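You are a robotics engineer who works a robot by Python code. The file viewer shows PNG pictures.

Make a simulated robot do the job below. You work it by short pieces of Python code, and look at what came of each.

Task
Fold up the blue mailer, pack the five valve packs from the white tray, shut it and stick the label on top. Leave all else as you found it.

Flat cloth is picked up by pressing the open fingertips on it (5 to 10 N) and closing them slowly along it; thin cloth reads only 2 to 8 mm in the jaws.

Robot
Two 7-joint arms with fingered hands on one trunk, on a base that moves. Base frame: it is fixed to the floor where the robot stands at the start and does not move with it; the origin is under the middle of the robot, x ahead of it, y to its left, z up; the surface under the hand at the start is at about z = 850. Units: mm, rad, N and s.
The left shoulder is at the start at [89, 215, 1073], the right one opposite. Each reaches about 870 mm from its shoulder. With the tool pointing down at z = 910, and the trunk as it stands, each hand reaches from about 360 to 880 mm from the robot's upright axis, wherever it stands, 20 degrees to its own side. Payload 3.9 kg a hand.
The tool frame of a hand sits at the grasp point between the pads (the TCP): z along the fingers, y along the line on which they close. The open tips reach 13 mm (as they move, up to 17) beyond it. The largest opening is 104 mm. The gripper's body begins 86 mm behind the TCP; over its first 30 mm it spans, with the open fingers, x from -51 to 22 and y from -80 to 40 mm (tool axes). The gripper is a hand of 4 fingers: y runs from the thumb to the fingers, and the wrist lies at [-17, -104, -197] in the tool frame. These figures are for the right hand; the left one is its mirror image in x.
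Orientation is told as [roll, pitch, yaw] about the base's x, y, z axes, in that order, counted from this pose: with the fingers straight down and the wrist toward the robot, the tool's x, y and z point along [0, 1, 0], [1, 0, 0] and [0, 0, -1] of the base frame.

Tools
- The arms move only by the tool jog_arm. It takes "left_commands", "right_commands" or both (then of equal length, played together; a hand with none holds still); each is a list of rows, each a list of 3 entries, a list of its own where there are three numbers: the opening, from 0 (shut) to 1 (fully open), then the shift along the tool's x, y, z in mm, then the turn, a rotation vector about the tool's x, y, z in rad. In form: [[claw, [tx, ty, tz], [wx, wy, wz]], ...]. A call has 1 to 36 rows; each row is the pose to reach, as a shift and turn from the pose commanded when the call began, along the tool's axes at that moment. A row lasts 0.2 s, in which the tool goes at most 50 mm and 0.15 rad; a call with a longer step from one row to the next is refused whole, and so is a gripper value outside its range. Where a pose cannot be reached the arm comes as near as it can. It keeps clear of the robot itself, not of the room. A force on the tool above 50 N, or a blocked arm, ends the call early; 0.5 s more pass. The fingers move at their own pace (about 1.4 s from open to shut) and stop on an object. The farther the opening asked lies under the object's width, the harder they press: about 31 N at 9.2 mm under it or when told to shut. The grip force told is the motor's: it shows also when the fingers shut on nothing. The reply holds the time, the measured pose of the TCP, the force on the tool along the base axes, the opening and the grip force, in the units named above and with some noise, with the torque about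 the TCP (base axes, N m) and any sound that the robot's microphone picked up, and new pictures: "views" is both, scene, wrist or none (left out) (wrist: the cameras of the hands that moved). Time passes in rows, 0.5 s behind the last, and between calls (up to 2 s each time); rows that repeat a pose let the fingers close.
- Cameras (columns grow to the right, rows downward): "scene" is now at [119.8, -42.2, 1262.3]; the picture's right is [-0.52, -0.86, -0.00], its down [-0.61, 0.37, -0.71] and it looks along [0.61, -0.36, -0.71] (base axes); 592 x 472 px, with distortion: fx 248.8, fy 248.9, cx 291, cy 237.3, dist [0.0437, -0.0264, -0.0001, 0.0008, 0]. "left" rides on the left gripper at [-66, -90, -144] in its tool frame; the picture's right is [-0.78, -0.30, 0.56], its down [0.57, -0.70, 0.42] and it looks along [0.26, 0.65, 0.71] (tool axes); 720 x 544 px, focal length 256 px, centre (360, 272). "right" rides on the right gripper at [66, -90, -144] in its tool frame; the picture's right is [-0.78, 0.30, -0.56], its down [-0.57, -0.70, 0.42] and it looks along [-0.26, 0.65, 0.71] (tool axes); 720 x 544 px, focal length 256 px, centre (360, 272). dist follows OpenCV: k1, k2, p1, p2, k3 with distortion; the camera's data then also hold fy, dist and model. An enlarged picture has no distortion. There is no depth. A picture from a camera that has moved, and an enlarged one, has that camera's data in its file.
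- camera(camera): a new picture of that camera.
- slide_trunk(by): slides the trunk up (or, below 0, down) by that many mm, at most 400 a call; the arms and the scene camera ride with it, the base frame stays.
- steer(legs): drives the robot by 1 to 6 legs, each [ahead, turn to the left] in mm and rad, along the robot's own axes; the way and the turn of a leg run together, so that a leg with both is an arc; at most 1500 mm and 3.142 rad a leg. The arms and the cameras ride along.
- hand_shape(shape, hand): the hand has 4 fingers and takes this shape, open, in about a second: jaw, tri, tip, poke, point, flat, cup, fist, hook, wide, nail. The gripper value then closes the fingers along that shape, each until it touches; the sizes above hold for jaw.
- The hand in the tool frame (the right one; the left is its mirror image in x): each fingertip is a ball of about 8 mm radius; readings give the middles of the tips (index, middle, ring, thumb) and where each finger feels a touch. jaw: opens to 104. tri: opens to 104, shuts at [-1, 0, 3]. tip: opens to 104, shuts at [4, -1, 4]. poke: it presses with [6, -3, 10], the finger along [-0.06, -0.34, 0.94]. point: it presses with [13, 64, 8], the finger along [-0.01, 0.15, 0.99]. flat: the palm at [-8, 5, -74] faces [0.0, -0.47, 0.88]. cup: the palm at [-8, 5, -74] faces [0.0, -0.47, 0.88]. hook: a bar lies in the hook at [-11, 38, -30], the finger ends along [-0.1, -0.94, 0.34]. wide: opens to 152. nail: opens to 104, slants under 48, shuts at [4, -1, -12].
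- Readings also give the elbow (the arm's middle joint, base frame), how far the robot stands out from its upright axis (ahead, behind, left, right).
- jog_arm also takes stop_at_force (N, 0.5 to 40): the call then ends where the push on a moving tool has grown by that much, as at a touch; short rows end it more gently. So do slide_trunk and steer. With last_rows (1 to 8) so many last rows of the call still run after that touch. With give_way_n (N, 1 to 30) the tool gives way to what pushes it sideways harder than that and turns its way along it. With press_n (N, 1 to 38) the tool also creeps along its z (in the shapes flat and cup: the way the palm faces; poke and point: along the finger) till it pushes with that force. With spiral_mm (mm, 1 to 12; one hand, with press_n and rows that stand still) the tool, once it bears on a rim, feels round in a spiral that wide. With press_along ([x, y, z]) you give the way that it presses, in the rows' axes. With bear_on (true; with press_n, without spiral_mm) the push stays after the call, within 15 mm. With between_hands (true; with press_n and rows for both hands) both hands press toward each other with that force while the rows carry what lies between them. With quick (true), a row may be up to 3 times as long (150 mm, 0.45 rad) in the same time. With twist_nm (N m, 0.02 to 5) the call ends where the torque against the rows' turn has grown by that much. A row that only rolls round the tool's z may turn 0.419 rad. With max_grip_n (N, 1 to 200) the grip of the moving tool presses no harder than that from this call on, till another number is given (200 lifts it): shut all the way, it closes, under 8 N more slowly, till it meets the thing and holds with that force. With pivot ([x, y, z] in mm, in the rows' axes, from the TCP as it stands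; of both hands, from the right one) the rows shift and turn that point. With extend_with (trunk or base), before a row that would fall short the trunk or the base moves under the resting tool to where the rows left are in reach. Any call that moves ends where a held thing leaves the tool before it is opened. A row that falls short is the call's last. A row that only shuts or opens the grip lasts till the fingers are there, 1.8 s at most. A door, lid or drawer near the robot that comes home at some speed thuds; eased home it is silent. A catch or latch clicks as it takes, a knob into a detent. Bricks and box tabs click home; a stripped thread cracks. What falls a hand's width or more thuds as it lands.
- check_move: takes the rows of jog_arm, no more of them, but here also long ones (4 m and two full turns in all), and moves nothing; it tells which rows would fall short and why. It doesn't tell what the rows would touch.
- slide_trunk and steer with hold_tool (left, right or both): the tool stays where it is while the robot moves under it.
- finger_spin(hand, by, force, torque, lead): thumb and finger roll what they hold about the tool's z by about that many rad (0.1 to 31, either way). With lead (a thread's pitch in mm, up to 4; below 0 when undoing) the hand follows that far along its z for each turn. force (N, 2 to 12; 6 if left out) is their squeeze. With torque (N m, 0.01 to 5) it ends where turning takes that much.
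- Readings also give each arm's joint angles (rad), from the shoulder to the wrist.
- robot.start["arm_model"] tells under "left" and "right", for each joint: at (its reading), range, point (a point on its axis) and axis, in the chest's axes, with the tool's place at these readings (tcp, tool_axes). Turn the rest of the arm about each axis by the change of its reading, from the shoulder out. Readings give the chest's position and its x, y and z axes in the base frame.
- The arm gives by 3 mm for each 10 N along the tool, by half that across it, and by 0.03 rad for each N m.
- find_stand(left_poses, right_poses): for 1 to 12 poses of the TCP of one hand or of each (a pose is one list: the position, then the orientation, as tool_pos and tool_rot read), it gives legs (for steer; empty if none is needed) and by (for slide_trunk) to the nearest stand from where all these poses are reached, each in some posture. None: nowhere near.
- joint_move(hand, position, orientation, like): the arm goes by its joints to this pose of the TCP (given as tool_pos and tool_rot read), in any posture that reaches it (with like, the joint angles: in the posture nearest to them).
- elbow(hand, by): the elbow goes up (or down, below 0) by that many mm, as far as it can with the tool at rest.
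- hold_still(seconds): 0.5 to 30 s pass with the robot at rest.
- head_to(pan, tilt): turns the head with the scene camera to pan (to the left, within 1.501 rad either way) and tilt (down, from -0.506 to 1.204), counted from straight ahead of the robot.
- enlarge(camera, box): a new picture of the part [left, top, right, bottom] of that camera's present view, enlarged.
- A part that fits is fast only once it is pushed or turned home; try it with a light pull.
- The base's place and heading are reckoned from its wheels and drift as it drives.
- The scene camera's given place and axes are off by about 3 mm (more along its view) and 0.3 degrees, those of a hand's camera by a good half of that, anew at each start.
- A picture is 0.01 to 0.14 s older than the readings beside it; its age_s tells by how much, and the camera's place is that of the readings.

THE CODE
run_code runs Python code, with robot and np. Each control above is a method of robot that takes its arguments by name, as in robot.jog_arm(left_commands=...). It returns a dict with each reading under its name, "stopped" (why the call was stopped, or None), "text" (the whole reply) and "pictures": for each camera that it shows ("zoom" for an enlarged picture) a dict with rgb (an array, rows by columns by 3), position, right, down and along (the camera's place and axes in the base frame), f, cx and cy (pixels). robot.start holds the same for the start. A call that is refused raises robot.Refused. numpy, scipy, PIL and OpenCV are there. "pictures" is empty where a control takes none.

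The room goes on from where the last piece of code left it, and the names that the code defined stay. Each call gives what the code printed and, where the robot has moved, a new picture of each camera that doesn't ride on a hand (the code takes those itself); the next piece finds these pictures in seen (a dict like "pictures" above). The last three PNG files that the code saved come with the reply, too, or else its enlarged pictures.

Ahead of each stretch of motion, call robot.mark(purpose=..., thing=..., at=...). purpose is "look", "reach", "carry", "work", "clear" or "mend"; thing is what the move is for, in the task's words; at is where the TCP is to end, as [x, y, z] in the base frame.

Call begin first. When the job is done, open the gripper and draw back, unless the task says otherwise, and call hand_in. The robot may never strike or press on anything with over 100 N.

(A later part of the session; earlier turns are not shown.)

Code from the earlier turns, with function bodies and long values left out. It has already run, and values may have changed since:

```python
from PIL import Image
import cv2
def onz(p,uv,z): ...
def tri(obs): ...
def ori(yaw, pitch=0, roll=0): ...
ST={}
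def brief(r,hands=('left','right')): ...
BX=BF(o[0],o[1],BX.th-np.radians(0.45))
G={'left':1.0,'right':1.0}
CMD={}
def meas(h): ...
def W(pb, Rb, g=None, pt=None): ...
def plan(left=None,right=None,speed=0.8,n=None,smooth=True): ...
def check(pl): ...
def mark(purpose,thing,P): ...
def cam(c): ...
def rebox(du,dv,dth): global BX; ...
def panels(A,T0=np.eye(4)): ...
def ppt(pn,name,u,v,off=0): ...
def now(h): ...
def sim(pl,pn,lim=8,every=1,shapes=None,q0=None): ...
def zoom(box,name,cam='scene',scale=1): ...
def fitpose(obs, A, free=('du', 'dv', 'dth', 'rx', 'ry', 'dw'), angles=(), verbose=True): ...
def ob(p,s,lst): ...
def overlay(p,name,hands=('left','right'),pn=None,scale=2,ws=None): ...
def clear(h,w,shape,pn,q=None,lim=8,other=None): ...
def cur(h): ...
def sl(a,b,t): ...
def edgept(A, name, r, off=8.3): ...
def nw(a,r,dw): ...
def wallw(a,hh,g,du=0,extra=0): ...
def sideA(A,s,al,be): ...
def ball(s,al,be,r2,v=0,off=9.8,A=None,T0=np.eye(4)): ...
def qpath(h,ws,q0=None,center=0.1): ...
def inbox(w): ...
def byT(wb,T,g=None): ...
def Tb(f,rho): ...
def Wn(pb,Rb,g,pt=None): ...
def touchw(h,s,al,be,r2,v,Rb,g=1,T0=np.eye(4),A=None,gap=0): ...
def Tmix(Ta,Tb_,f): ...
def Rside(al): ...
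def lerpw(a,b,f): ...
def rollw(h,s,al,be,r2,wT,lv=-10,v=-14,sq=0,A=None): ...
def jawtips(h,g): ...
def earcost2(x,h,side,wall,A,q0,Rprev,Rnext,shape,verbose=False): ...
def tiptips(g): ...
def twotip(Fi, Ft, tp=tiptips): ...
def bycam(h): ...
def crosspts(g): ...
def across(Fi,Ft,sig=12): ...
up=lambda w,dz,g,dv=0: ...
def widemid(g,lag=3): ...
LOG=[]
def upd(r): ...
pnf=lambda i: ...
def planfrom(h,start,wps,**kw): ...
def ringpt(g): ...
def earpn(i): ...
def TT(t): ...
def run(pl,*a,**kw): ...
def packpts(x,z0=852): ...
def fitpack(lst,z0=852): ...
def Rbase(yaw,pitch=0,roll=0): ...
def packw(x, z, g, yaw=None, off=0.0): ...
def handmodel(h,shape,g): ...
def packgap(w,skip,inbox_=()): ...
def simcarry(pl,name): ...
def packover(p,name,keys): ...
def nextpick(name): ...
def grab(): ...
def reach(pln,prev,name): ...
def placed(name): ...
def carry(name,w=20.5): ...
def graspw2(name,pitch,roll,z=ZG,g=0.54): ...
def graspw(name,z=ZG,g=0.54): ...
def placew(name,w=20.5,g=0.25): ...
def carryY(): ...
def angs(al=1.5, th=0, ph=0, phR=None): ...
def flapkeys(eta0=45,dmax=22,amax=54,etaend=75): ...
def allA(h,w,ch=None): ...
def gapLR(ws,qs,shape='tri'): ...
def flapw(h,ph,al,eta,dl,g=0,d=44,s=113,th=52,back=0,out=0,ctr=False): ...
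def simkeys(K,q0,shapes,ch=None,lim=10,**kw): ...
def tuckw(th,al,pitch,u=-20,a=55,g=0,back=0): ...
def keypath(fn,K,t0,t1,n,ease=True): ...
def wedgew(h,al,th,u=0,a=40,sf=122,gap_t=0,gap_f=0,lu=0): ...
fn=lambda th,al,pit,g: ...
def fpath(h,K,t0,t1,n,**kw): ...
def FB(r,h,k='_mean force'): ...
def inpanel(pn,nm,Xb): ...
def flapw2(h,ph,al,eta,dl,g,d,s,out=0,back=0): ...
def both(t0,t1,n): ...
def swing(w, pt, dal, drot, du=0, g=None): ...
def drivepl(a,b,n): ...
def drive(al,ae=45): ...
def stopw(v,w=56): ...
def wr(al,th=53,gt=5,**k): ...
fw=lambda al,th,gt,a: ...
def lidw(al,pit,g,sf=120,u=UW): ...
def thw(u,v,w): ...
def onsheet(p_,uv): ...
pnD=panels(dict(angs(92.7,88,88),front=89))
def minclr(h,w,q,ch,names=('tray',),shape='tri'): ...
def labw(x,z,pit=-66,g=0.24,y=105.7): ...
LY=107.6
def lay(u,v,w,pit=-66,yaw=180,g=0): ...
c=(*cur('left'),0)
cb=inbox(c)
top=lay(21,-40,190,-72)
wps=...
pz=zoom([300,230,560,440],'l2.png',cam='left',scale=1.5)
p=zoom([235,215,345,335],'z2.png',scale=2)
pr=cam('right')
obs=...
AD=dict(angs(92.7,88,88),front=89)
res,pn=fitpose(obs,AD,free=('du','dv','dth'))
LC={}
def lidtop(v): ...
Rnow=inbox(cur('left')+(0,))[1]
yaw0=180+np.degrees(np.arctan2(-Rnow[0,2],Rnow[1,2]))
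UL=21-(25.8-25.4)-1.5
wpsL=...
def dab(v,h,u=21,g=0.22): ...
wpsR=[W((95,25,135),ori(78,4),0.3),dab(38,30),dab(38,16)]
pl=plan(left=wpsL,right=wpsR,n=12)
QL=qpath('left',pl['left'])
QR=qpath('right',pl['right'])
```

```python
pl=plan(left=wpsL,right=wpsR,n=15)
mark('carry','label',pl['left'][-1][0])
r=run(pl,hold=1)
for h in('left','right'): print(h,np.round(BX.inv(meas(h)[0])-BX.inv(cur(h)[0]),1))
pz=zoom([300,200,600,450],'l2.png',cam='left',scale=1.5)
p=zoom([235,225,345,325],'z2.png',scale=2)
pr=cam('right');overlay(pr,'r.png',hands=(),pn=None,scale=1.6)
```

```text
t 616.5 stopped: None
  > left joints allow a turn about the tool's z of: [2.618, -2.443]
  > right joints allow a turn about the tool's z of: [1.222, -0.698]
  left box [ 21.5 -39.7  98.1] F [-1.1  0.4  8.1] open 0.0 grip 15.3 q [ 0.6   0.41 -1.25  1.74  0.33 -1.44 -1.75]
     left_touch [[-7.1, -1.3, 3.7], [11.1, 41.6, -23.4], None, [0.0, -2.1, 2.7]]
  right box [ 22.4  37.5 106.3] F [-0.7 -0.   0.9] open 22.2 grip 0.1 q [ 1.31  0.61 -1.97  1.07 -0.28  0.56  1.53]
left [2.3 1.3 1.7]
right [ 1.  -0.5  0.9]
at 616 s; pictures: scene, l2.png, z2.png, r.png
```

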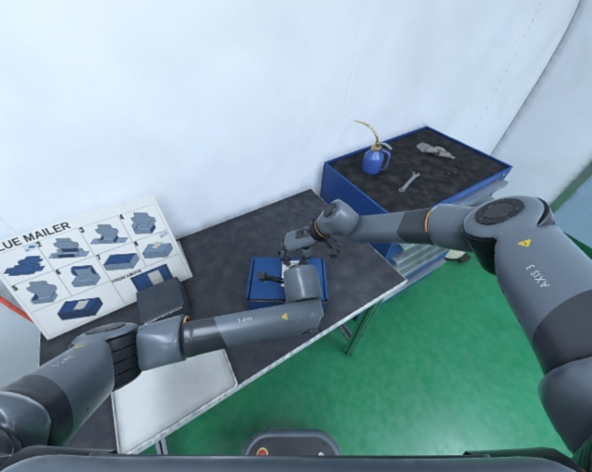

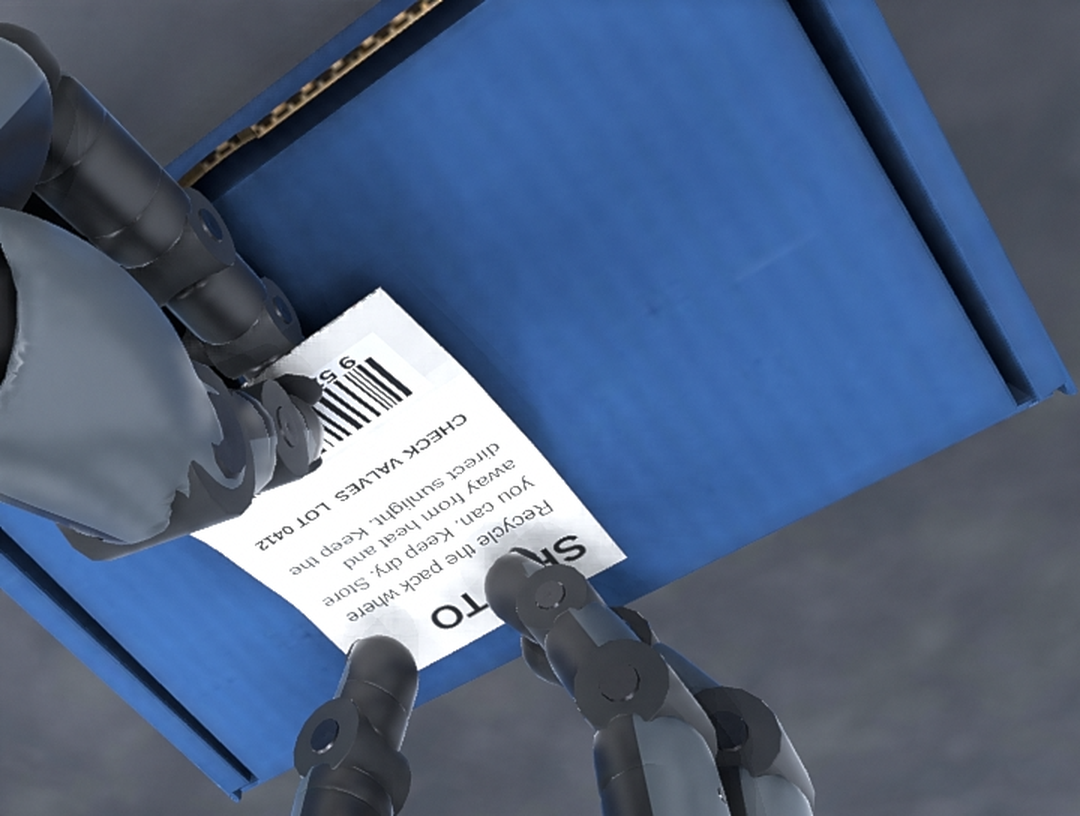

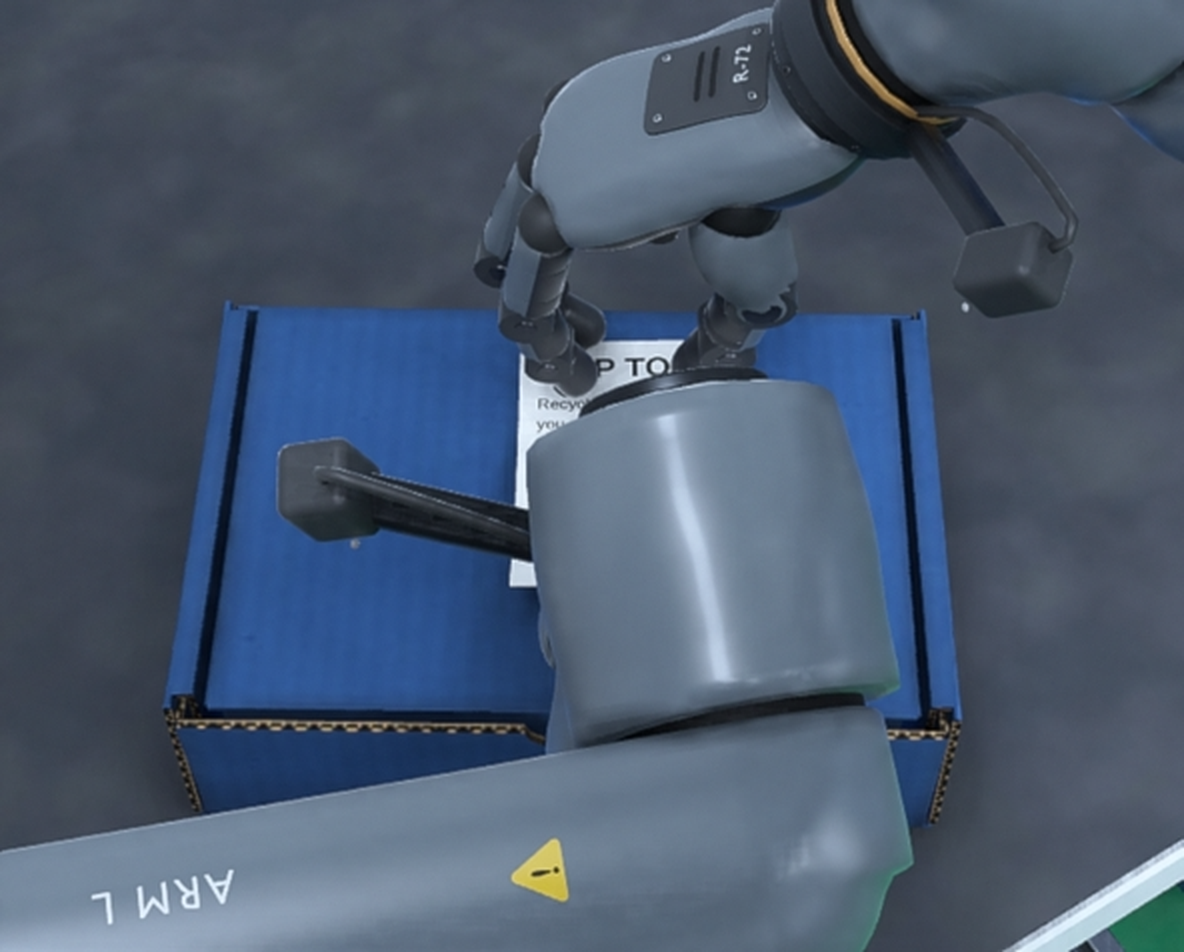

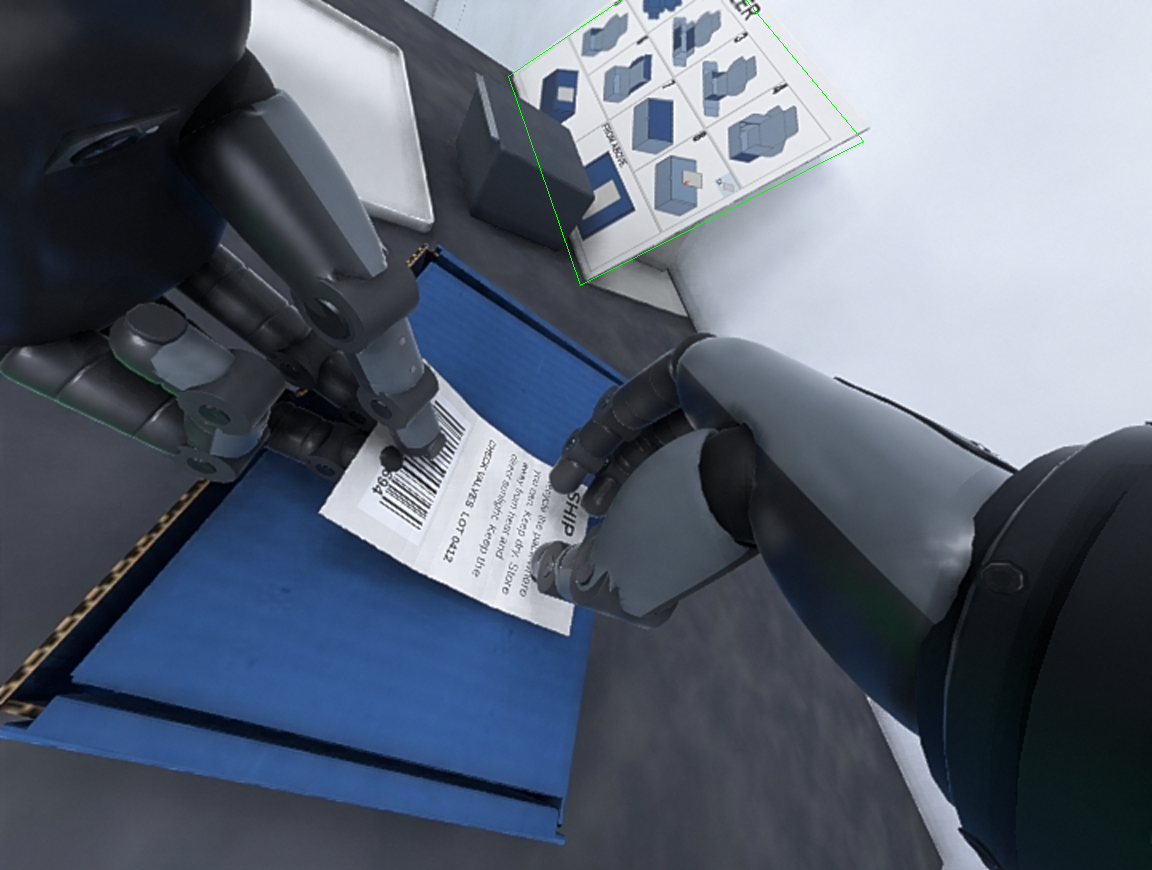

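```python
for nm_,pp,uv,s in(('BL',pz,(627,557),1.5),('BR',pz,(417,668),1.5),('BR',pr,(570,635),1.6),('BL',p,(521,339),2),('box BL',pz,(1075,393),1.5),('box BR',pz,(238,800),1.5),('box BR',pr,(563,843),1.6)):
    print(nm_,BX.inv(onz(pp,np.array(uv)/s,928.3)).round(1))
cL=(*cur('left'),0)
mark('work','label',dab(36,0)[0])
pl={'left':[up(cL,k,0) for k in(2.5,4.5,5,5,5,5,5)],'right':[dab(37,h_) for h_ in(12,8,5,2.5,0,-2,-4)]}
r=run({h:pl[h][:3] for h in pl},quiet=True);print(r['left_force'],r['right_force'],r.get('left_touch'),r.get('right_touch'))
r=run({'right':pl['right'][3:]+[dab(37,-6),dab(37,-8)]},stop_at_force=6)
pz=zoom([300,200,600,450],'l2.png',cam='left',scale=1.5)
```

```text
BL [-20.4  62.1  78.3]
BR [44.3 63.7 78.3]
BR [59.7 65.4 78.3]
BL [-18.2  62.1  78.3]
box BL [-123.8   77.7   78.3]
box BR [118.5  78.2  78.3]
box BR [125.5  78.9  78.3]
[0.1, 0.9, -0.5] [0.4, -0.2, 0.2] [[-6.8, -0.6, 4.2], [10.7, -1.0, 1.9], None, [0.3, -1.5, 3.7]] None
t 618.7 stopped: stopped in row 4 (right hand): the force on the tool changed by as much as was asked; the commanded pose now lies on the row's line, as far along as the tool got
  > right joints allow a turn about the tool's z of: [1.222, -0.524]
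  > stopped in row 4 (right hand): the force on the tool changed by as much as was asked; the commanded pose now lies on the row's line, as far along as the tool got
  left box [ 20.1 -40.6 102.7] F [ 0.4 -0.2  0.8] open 0.0 grip 15.4 q [ 0.6   0.41 -1.25  1.76  0.32 -1.45 -1.75]
     left_touch [[-6.8, -0.4, 4.1], [10.8, -0.2, 1.9], None, [-0.3, -0.8, 3.3]]
  right box [21.8 38.5 90.8] F [-0.4  1.1  1.4] open 22.6 grip 0.0 q [ 1.28  0.57 -1.96  1.02 -0.27  0.56  1.51]
     right_touch [None, None, None, [3.9, -24.1, 13.8]]
at 619 s; pictures: scene, l2.png
```

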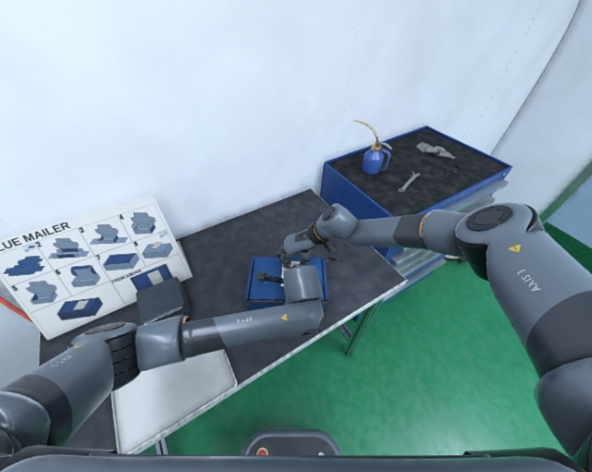

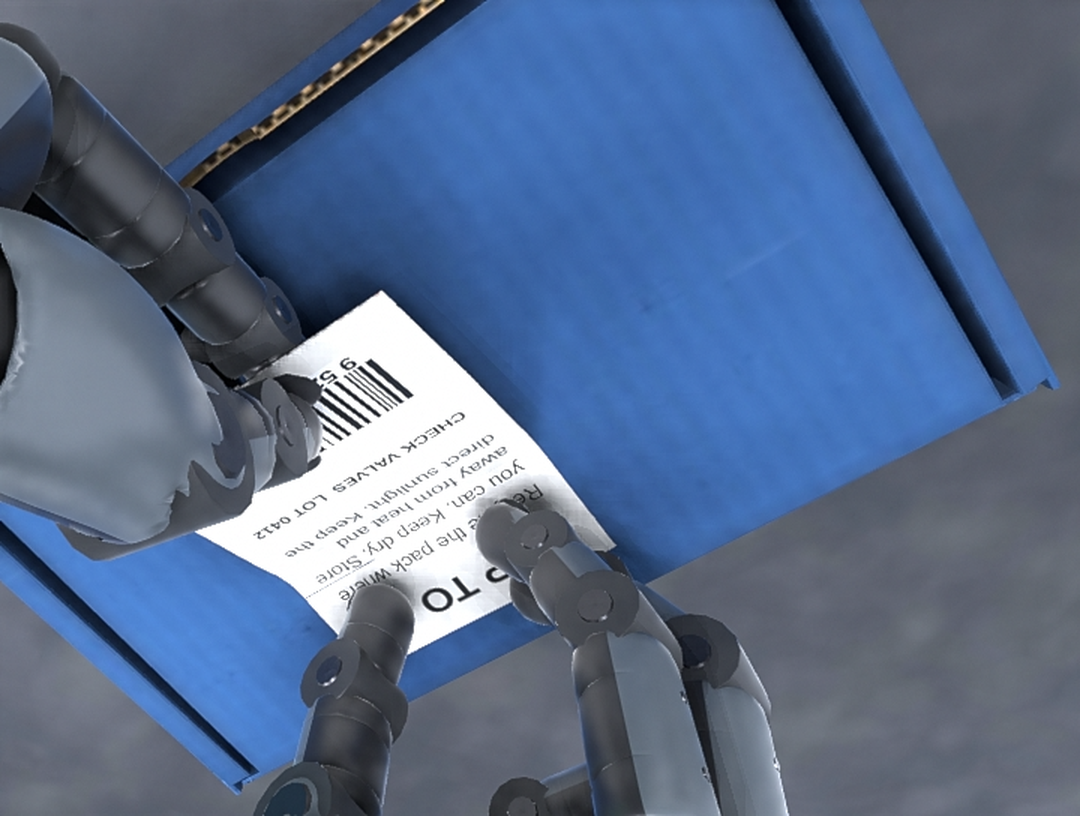

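```python
G['right']=0.22
r=upd(robot.jog_arm(right_commands=[[0.22,[0,0,0.5],[0.025,0,0]],[0.22,[0,0,1],[0.05,0,0]]]+[[0.22,[0,0,1],[0.05,0,0]]]*3,press_n=7,bear_on=True));CMD['right']=None;brief(r)
cL=(*cur('left'),0);cb=inbox(cL);yb=cb[1][:,1]
def rel(g,dv,dw): return W(cb[0]-yb*52*g+np.array([0,dv,dw]),cb[1],g)
wps=[rel(0.14,0,0.5),rel(0.2,-14,3),rel(0.2,-40,5),rel(0.12,-62,3)]
fine=plan(left=wps,n=14)['left'];pnF=panels(dict(AD,front=84))
print([clear('left',w,'tri',{k:pnF[k] for k in('front','lid')},None,12) for w in [cL]+fine][::2])
```

```text
t 620.0 stopped: None
  > right joints allow a turn about the tool's z of: [1.222, -0.524]
  left box [ 19.7 -40.6 102.8] F [ 0.9  1.5 -0.2] open 0.0 grip 15.5 q [ 0.6   0.41 -1.25  1.76  0.32 -1.45 -1.75]
     left_mean force [0.28, -0.93, -0.36]
     left_touch [[-6.8, -0.6, 3.4], [11.2, -1.6, 1.9], None, [-0.2, -0.6, 3.2]]
  right box [20.2 38.8 90.3] F [ 0.2 -1.2  6.3] open 23.7 grip 0.0 q [ 1.31  0.55 -2.01  1.   -0.29  0.56  1.56]
     right_mean force [-0.23, 0.25, 6.71]
     right_still pressing with 7
     right_touch [[7.5, 20.0, 13.8], [-16.8, 16.3, 12.3], None, [3.8, -24.4, 13.1]]
['front/index1:10 front/middle1:10 front/middle2:10 front/index2:10 lid/middle0:11 lid/index0:11', 'front/index1:10 front/middle1:10 front/middle2:10 front/index2:10 lid/middle0:11 lid/index0:11', 'lid/middle0:11 lid/index0:11 front/index1:12 front/middle1:12', '', '', '', '', '']
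at 620 s; pictures: scene
```

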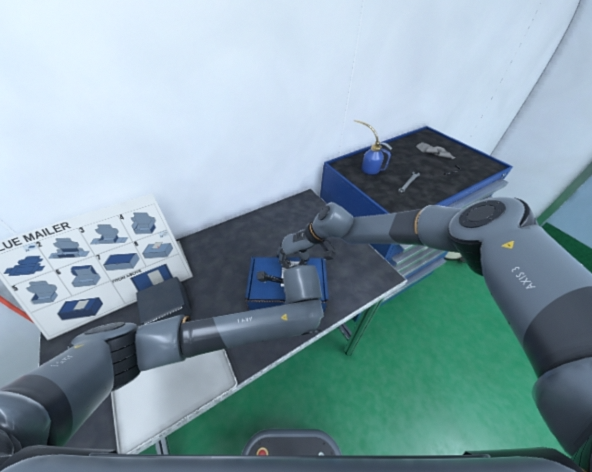

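```python
pl=plan(left=wps,n=9)
pl['left']=[rel(0.08,0,0.3),rel(0.15,0,0.6)]+planfrom('left',rel(0.15,0,0.6),wps[1:],n=6)['left']
mark('clear','label',pl['left'][-1][0])
r=run(pl,hold=1)
pz=zoom([300,200,600,450],'l2.png',cam='left',scale=1.5)
pr=cam('right');overlay(pr,'r.png',hands=(),pn=None,scale=1.6)
```

```text
t 623.0 stopped: None
  > left joints allow a turn about the tool's z of: [2.443, -2.269]
  left box [ 20.8 -99.2 111.4] F [ 0.   0.4 -0.4] open 12.0 grip 0.0 q [ 0.53  0.45 -1.32  1.93  0.24 -1.54 -1.66]
  right box [18.3 38.7 90.9] F [-1.8 -0.2  6.1] open 23.6 grip 0.0 q [ 1.31  0.55 -2.01  1.   -0.29  0.56  1.56]
     right_still pressing with 7
     right_touch [[12.2, 19.4, 13.8], None, None, None]
at 623 s; pictures: scene, l2.png, r.png
```

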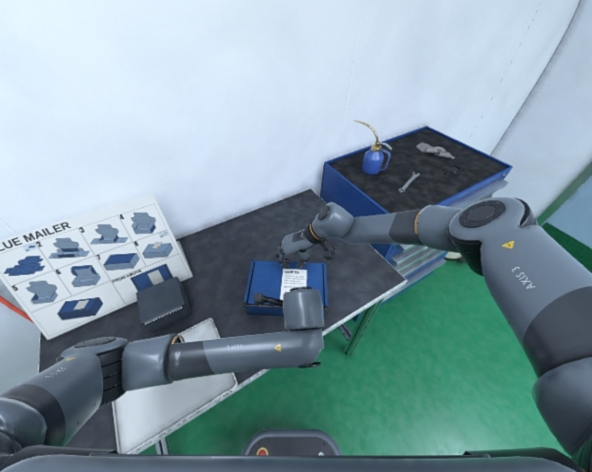

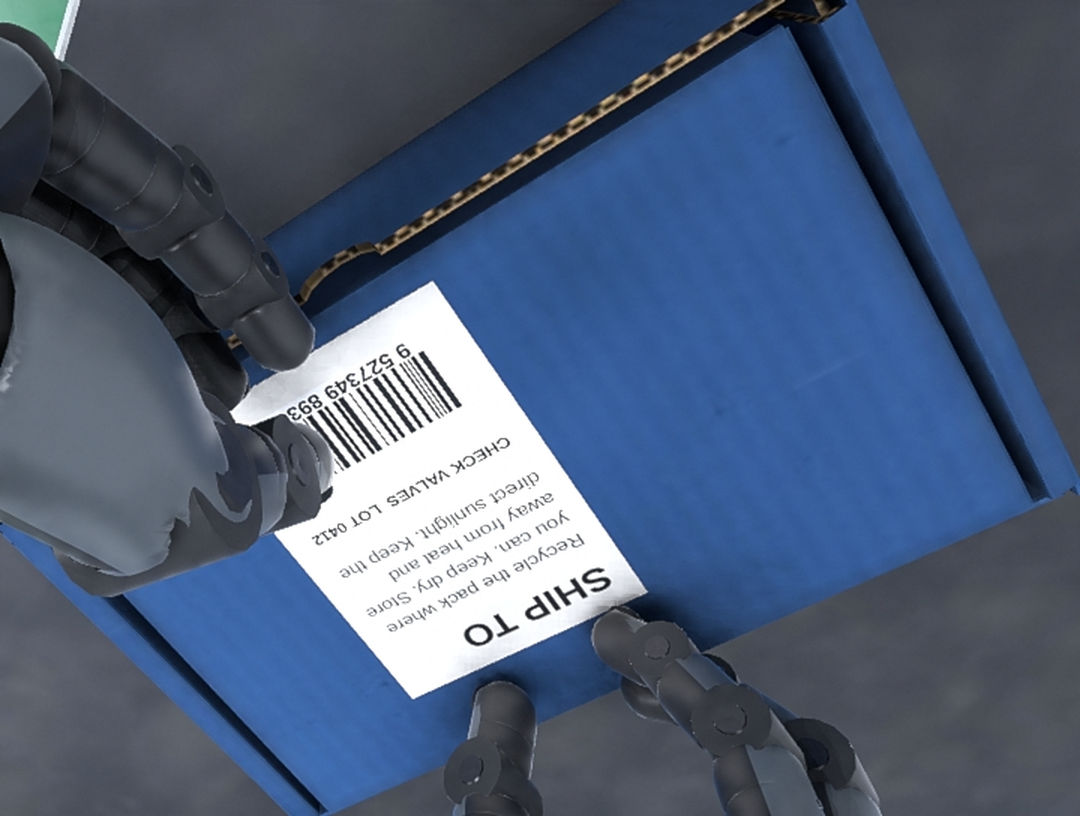

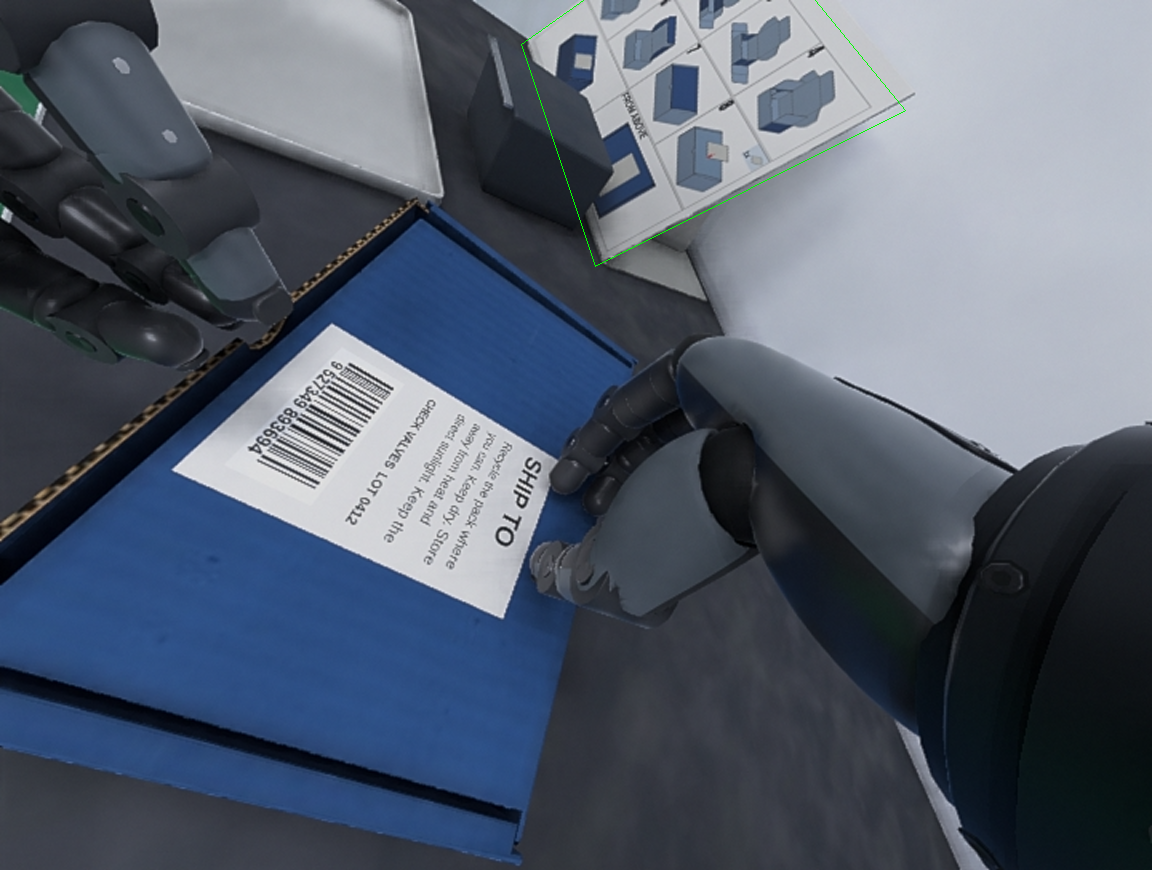

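```python
p=zoom([235,235,345,335],'z2.png',scale=2)
obs=ob(pr,1.6,[((521,862),'oR',(197.5,78.5),-1.2),((637,363),'oL',(-197.5,78.5),-1.2),((421,219),'lid',(-110.5,304),-1.2),((418,200),'front',(-118.5,-153),0),((244,343),'front',(10.5,-153),0)])
obs+=ob(pz,1.5,[((783,24),'lid',(-110.5,304),-1.2),((381,250),'front',(-10.5,-153),0),((302,300),'front',(10.5,-153),0),((1036,503),'lid',(-110.5,153),-1.2),((329,812),'lid',(110.5,153),-1.2)])
res,pn=fitpose(obs,dict(AD,front=84),free=('du','dv','dth'),angles=('front','lid'))
rebox(res['du'],res['dv'],res['dth'])
for k,o in dict(FL=[(pz,(433,281),1.5),(pr,(333,323),1.6)],BR=[(pz,(413,698),1.5),(pr,(502,618),1.6)]).items():
    X,rs=tri([(a,np.array(b)/s) for a,b,s in o]);print(k,BX.inv(X).round(1),np.round(rs,1))
for nm_,pp,uv,s,v_ in(('FL',pz,(433,281),1.5,-60),('BL',pz,(648,593),1.5,54),('BR',pz,(413,698),1.5,54),('FL',pr,(333,323),1.6,-60),('FR',pr,(173,468),1.6,-60),('BR',pr,(502,618),1.6,54)):
    print(nm_,BX.inv(onz(pp,np.array(uv)/s,850+lidtop(v_)+0.3)).round(1))
for h in('left','right'):
    m=meas(h);print(h,BX.inv(m[0]+np.array(ST[h+'_fingertips'])@m[1].T).round(1).tolist())
```

```text
{'du': -0.01, 'dv': -17.01, 'dth': -1.65, 'front': 85.39, 'lid': 90.18} res [ 0.2 -4.3 -0.5 -1.   1.7  0.1  0.6  0.7  2.4 -1.2 -0.7  0.6 -3.3  0.4
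 -1.7 -0.7 -2.2  1.2 -1.6  1.1]
BX [ 497.59556646 -245.83771793  850.        ] -31.139999999999997
FL [-18.  -68.   75.6] [1.6 1.6]
BR [60.7 48.5 75.2] [1.6 1.6]
FL [-18.7 -65.3  72.6]
BL [-17.5  48.6  78. ]
BR [58.5 47.2 78. ]
FL [-18.8 -70.   72.6]
FR [ 60.1 -71.4  72.6]
BR [62.5 46.  78. ]
left [[15.5, -86.3, 98.0], [34.9, -85.1, 98.0], [55.4, -122.6, 146.1], [22.2, -72.2, 122.4]]
right [[-2.1, 48.9, 87.2], [-1.9, 69.2, 88.0], [25.3, 86.2, 144.3], [36.7, 54.9, 88.1]]
at 623 s; pictures: z2.png
```

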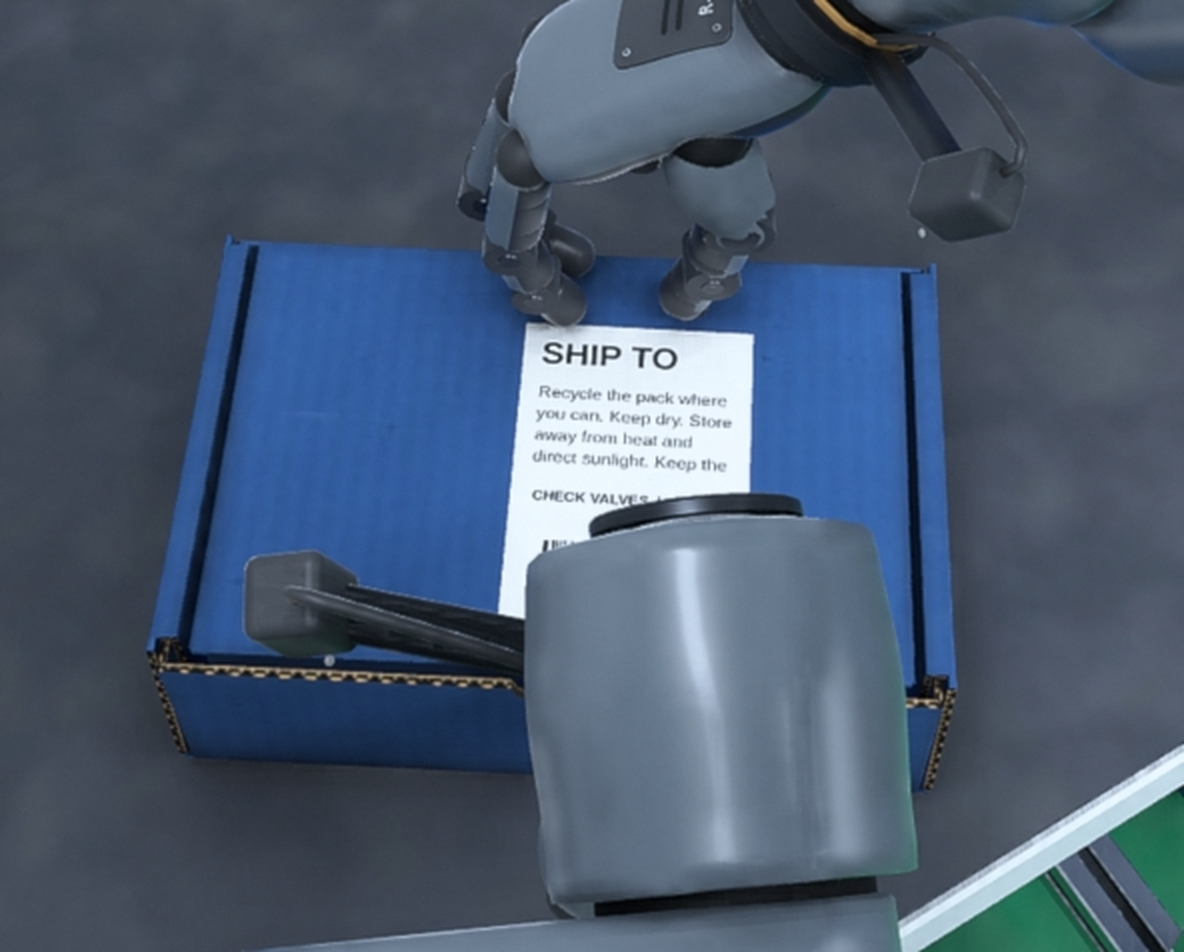

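```python
import inspect
z=zoom([235,235,345,335],'z2.png',scale=2)
```

```text
at 623 s; pictures: z2.png
```

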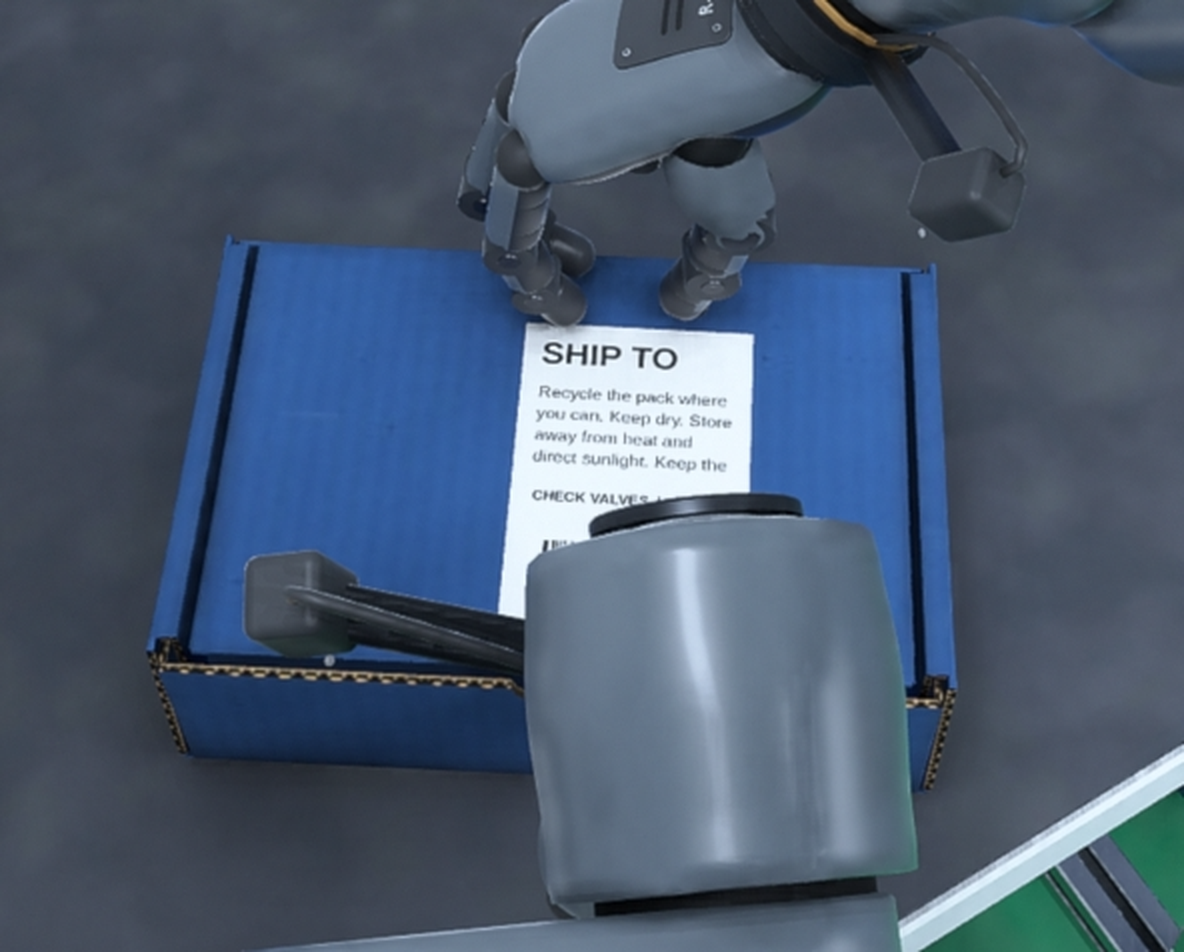

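```python
pl_=cam('left');pr_=cam('right');ps_=cam('scene')
Image.fromarray(cv2.resize(pl_['rgb'],None,fx=2,fy=2,interpolation=cv2.INTER_CUBIC)).save('l.png')
Image.fromarray(cv2.resize(pr_['rgb'],None,fx=2,fy=2,interpolation=cv2.INTER_CUBIC)).save('r.png')
Image.fromarray(cv2.resize(ps_['rgb'],None,fx=2,fy=2,interpolation=cv2.INTER_CUBIC)).save('s.png')
print(LOG[-1]);print(AD)
for h in('left','right'):
    P,R=meas(h);print(h,BX.inv(P).round(1));print((BX.M.T@R).round(3))
    nm,X,r=now(h)
    for a,b,c in zip(nm,X,r): print('  ',a,BX.inv(b).round(0),c)
```

```text
0
   palm0 [  61. -176.  138.] 18.0
   palm0 [  61. -177.  148.] 18.444444444444443
   palm0 [  61. -177.  158.] 18.88888888888889
   palm0 [  61. -177.  168.] 19.333333333333332
   palm0 [  61. -178.  177.] 19.77777777777778
   palm0 [  61. -178.  187.] 20.22222222222222
   palm0 [  61. -178.  197.] 20.666666666666668
   palm0 [  61. -179.  207.] 21.11111111111111
   palm0 [  61. -179.  216.] 21.555555555555557
   palm0 [  61. -179.  226.] 22.0
   wrist0 [  45. -188.  246.] 38.0
   wrist0 [  45. -190.  265.] 41.333333333333336
   wrist0 [  45. -191.  285.] 44.666666666666664
   wrist0 [  45. -193.  304.] 48.0
   cam0 [ -39. -159.  264.] 20.0
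   cam0 [ -42. -163.  275.] 20.0
   cam0 [ -45. -166.  287.] 20.0
   cam0 [ -45. -166.  287.] 8.0
   cam0 [ -40. -169.  284.] 8.0
   cam0 [ -35. -172.  282.] 8.0
   cam0 [ -29. -174.  279.] 8.0
   cam0 [ -24. -177.  277.] 8.0
   cam0 [ -19. -179.  274.] 8.0
   cam0 [ -13. -182.  272.] 8.0
   cam0 [  -8. -184.  269.] 8.0
   cam0 [  -3. -187.  267.] 8.0
   cam0 [   3. -189.  264.] 8.0
   cam0 [   8. -192.  262.] 8.0
   ring0 [  55. -120.  144.] 8.3
   ring0 [  55. -119.  137.] 8.866666666666667
   ring0 [  56. -118.  131.] 9.433333333333334
   ring0 [  56. -117.  124.] 10.0
   ring1 [  56. -117.  124.] 10.0
   ring1 [  57. -123.  119.] 10.5
   ring1 [  58. -129.  114.] 11.0
   ring1 [  59. -135.  109.] 11.5
   ring2 [  59. -135.  109.] 11.5
   ring2 [  59. -142.  112.] 11.583333333333334
   ring2 [  60. -148.  114.] 11.666666666666666
   ring2 [  61. -155.  116.] 11.75
   ring2 [  61. -161.  118.] 11.833333333333334
   ring2 [  62. -168.  121.] 11.916666666666666
   ring2 [  62. -174.  123.] 12.0
   fore0 [  45. -193.  304.] 48.0
   fore0 [  49. -221.  293.] 45.0
   fore0 [  53. -250.  282.] 42.0
   fore1 [  53. -250.  282.] 42.0
   fore1 [  32. -253.  282.] 42.0
   fore1 [  11. -256.  282.] 42.0
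   fore1 [  -9. -259.  282.] 42.0
   fore1 [ -30. -262.  281.] 42.0
   fore1 [ -51. -265.  281.] 42.0
   fore1 [ -72. -268.  281.] 42.0
   fore1 [ -93. -271.  281.] 42.0
   fore1 [-114. -274.  281.] 42.0
   fore1 [-134. -277.  281.] 42.0
   fore1 [-155. -280.  281.] 42.0
   fore1 [-176. -283.  280.] 42.0
   fore2 [-176. -283.  280.] 42.0
   fore2 [-197. -290.  285.] 44.6
   fore2 [-218. -296.  290.] 47.2
   fore2 [-240. -303.  295.] 49.8
   fore2 [-261. -309.  299.] 52.4
   fore2 [-282. -316.  304.] 55.0
   fore3 [-282. -316.  304.] 55.0
   fore3 [-273. -331.  328.] 55.0
   fore3 [-265. -347.  351.] 55.0
   fore3 [-257. -362.  375.] 55.0
   fore3 [-248. -377.  398.] 55.0
   fore3 [-240. -392.  421.] 55.0
   fore3 [-232. -408.  445.] 55.0
   fore3 [-223. -423.  468.] 55.0
right [16.7 56.2 90.9]
[[-0.075 -0.997  0.008]
 [-0.997  0.075  0.004]
 [-0.005 -0.008 -1.   ]]
   index0 [-3. 46. 87.] 8.3
   index0 [-5. 46. 93.] 8.866666666666667
   index0 [-7. 46. 99.] 9.433333333333334
   index0 [ -9.  47. 106.] 10.0
   index1 [ -9.  47. 106.] 10.0
   index1 [-12.  47. 112.] 10.375
   index1 [-14.  47. 118.] 10.75
   index1 [-16.  47. 124.] 11.125
   index1 [-18.  47. 130.] 11.5
   index2 [-18.  47. 130.] 11.5
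   index2 [-19.  47. 136.] 11.571428571428571
   index2 [-21.  47. 142.] 11.642857142857142
   index2 [-22.  47. 149.] 11.714285714285714
   index2 [-23.  47. 155.] 11.785714285714286
   index2 [-24.  47. 162.] 11.857142857142858
   index2 [-26.  48. 168.] 11.928571428571429
   index2 [-27.  48. 175.] 12.0
   thumb0 [36. 55. 89.] 8.7
   thumb0 [39. 55. 95.] 9.399999999999999
   thumb0 [ 41.  54. 101.] 10.1
   thumb0 [ 44.  54. 107.] 10.8
   thumb0 [ 46.  54. 113.] 11.5
   thumb1 [ 46.  54. 113.] 11.5
   thumb1 [ 48.  54. 119.] 12.2
   thumb1 [ 50.  54. 125.] 12.9
   thumb1 [ 52.  53. 131.] 13.6
   thumb1 [ 54.  53. 136.] 14.3
   thumb1 [ 56.  53. 142.] 15.0
   thumb2 [ 56.  53. 142.] 15.0
   thumb2 [ 56.  53. 150.] 15.833333333333334
   thumb2 [ 57.  53. 159.] 16.666666666666668
   thumb2 [ 57.  53. 167.] 17.5
   thumb2 [ 57.  53. 175.] 18.333333333333332
   thumb2 [ 57.  53. 183.] 19.166666666666668
   thumb2 [ 58.  53. 191.] 20.0
   middle0 [-2. 69. 87.] 8.3
   middle0 [-4. 69. 93.] 8.866666666666667
   middle0 [ -6.  69. 100.] 9.433333333333334
   middle0 [ -8.  69. 106.] 10.0
   middle1 [ -8.  69. 106.] 10.0
   middle1 [-10.  69. 112.] 10.375
   middle1 [-12.  69. 118.] 10.75
   middle1 [-14.  69. 124.] 11.125
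   middle1 [-17.  70. 130.] 11.5
   middle2 [-17.  70. 130.] 11.5
   middle2 [-18.  70. 136.] 11.571428571428571
   middle2 [-19.  70. 143.] 11.642857142857142
   middle2 [-20.  70. 149.] 11.714285714285714
   middle2 [-21.  70. 155.] 11.785714285714286
   middle2 [-23.  70. 162.] 11.857142857142858
   middle2 [-24.  70. 168.] 11.928571428571429
   middle2 [-25.  70. 175.] 12.0
   palm0 [-12.  53. 187.] 18.0
   palm0 [ -4.  52. 192.] 18.444444444444443
   palm0 [  4.  52. 198.] 18.88888888888889
   palm0 [ 12.  51. 203.] 19.333333333333332
   palm0 [ 20.  50. 209.] 19.77777777777778
   palm0 [ 28.  50. 214.] 20.22222222222222
   palm0 [ 36.  49. 220.] 20.666666666666668
   palm0 [ 44.  48. 225.] 21.11111111111111
   palm0 [ 52.  48. 231.] 21.555555555555557
   palm0 [ 60.  47. 236.] 22.0
   palm0 [-11.  73. 187.] 18.0
   palm0 [ -3.  72. 192.] 18.444444444444443
   palm0 [  5.  72. 198.] 18.88888888888889
   palm0 [ 13.  71. 203.] 19.333333333333332
   palm0 [ 21.  70. 209.] 19.77777777777778
   palm0 [ 29.  70. 214.] 20.22222222222222
   palm0 [ 37.  69. 220.] 20.666666666666668
   palm0 [ 45.  68. 225.] 21.11111111111111
   palm0 [ 53.  68. 231.] 21.555555555555557
   palm0 [ 61.  67. 236.] 22.0
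   palm0 [-10.  91. 187.] 18.0
   palm0 [ -2.  90. 192.] 18.444444444444443
   palm0 [  7.  90. 198.] 18.88888888888889
   palm0 [ 15.  89. 203.] 19.333333333333332
   palm0 [ 23.  88. 209.] 19.77777777777778
   palm0 [ 31.  88. 214.] 20.22222222222222
   palm0 [ 39.  87. 220.] 20.666666666666668
   palm0 [ 47.  86. 225.] 21.11111111111111
   palm0 [ 55.  86. 231.] 21.555555555555557
   palm0 [ 63.  85. 236.] 22.0
   wrist0 [ 74.  68. 253.] 38.0
   wrist0 [ 90.  67. 265.] 41.333333333333336
   wrist0 [105.  66. 277.] 44.666666666666664
   wrist0 [120.  65. 289.] 48.0
   cam0 [100. -17. 235.] 20.0
   cam0 [108. -21. 244.] 20.0
   cam0 [116. -24. 253.] 20.0
   cam0 [116. -24. 253.] 8.0
   cam0 [112. -19. 254.] 8.0
   cam0 [109. -13. 255.] 8.0
   cam0 [106.  -8. 256.] 8.0
   cam0 [103.  -2. 257.] 8.0
   cam0 [100.   3. 258.] 8.0
   cam0 [ 96.   8. 259.] 8.0
   cam0 [ 93.  14. 260.] 8.0
   cam0 [ 90.  19. 261.] 8.0
   cam0 [ 87.  25. 262.] 8.0
   cam0 [ 84.  30. 263.] 8.0
   ring0 [ 25.  85. 142.] 8.3
   ring0 [ 20.  86. 138.] 8.866666666666667
   ring0 [ 15.  87. 133.] 9.433333333333334
   ring0 [ 10.  88. 129.] 10.0
   ring1 [ 10.  88. 129.] 10.0
   ring1 [  2.  89. 132.] 10.5
   ring1 [ -5.  90. 134.] 11.0
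   ring1 [-12.  91. 137.] 11.5
   ring2 [-12.  91. 137.] 11.5
   ring2 [-14.  92. 143.] 11.583333333333334
   ring2 [-15.  92. 150.] 11.666666666666666
   ring2 [-17.  93. 157.] 11.75
   ring2 [-18.  93. 163.] 11.833333333333334
   ring2 [-20.  93. 170.] 11.916666666666666
   ring2 [-21.  94. 177.] 12.0
   fore0 [120.  65. 289.] 48.0
   fore0 [145.  62. 270.] 45.0
   fore0 [169.  60. 252.] 42.0
   fore1 [169.  60. 252.] 42.0
   fore1 [179.  48. 267.] 42.0
   fore1 [188.  36. 281.] 42.0
   fore1 [198.  24. 295.] 42.0
   fore1 [208.  12. 310.] 42.0
   fore1 [217.   0. 324.] 42.0
   fore1 [227. -12. 339.] 42.0
   fore1 [237. -24. 353.] 42.0
   fore1 [246. -36. 368.] 42.0
   fore1 [256. -48. 382.] 42.0
   fore1 [265. -60. 396.] 42.0
   fore1 [275. -72. 411.] 42.0
   fore2 [275. -72. 411.] 42.0
   fore2 [281. -89. 424.] 44.6
   fore2 [ 288. -106.  438.] 47.2
   fore2 [ 294. -123.  451.] 49.8
   fore2 [ 300. -140.  465.] 52.4
   fore2 [ 307. -157.  478.] 55.0
   fore3 [ 307. -157.  478.] 55.0
   fore3 [ 302. -184.  486.] 55.0
   fore3 [ 298. -212.  494.] 55.0
   fore3 [ 293. -240.  502.] 55.0
   fore3 [ 289. -268.  509.] 55.0
   fore3 [ 284. -296.  517.] 55.0
   fore3 [ 280. -323.  525.] 55.0
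   fore3 [ 275. -351.  533.] 55.0
at 623 s; pictures: l.png, r.png, s.png
```

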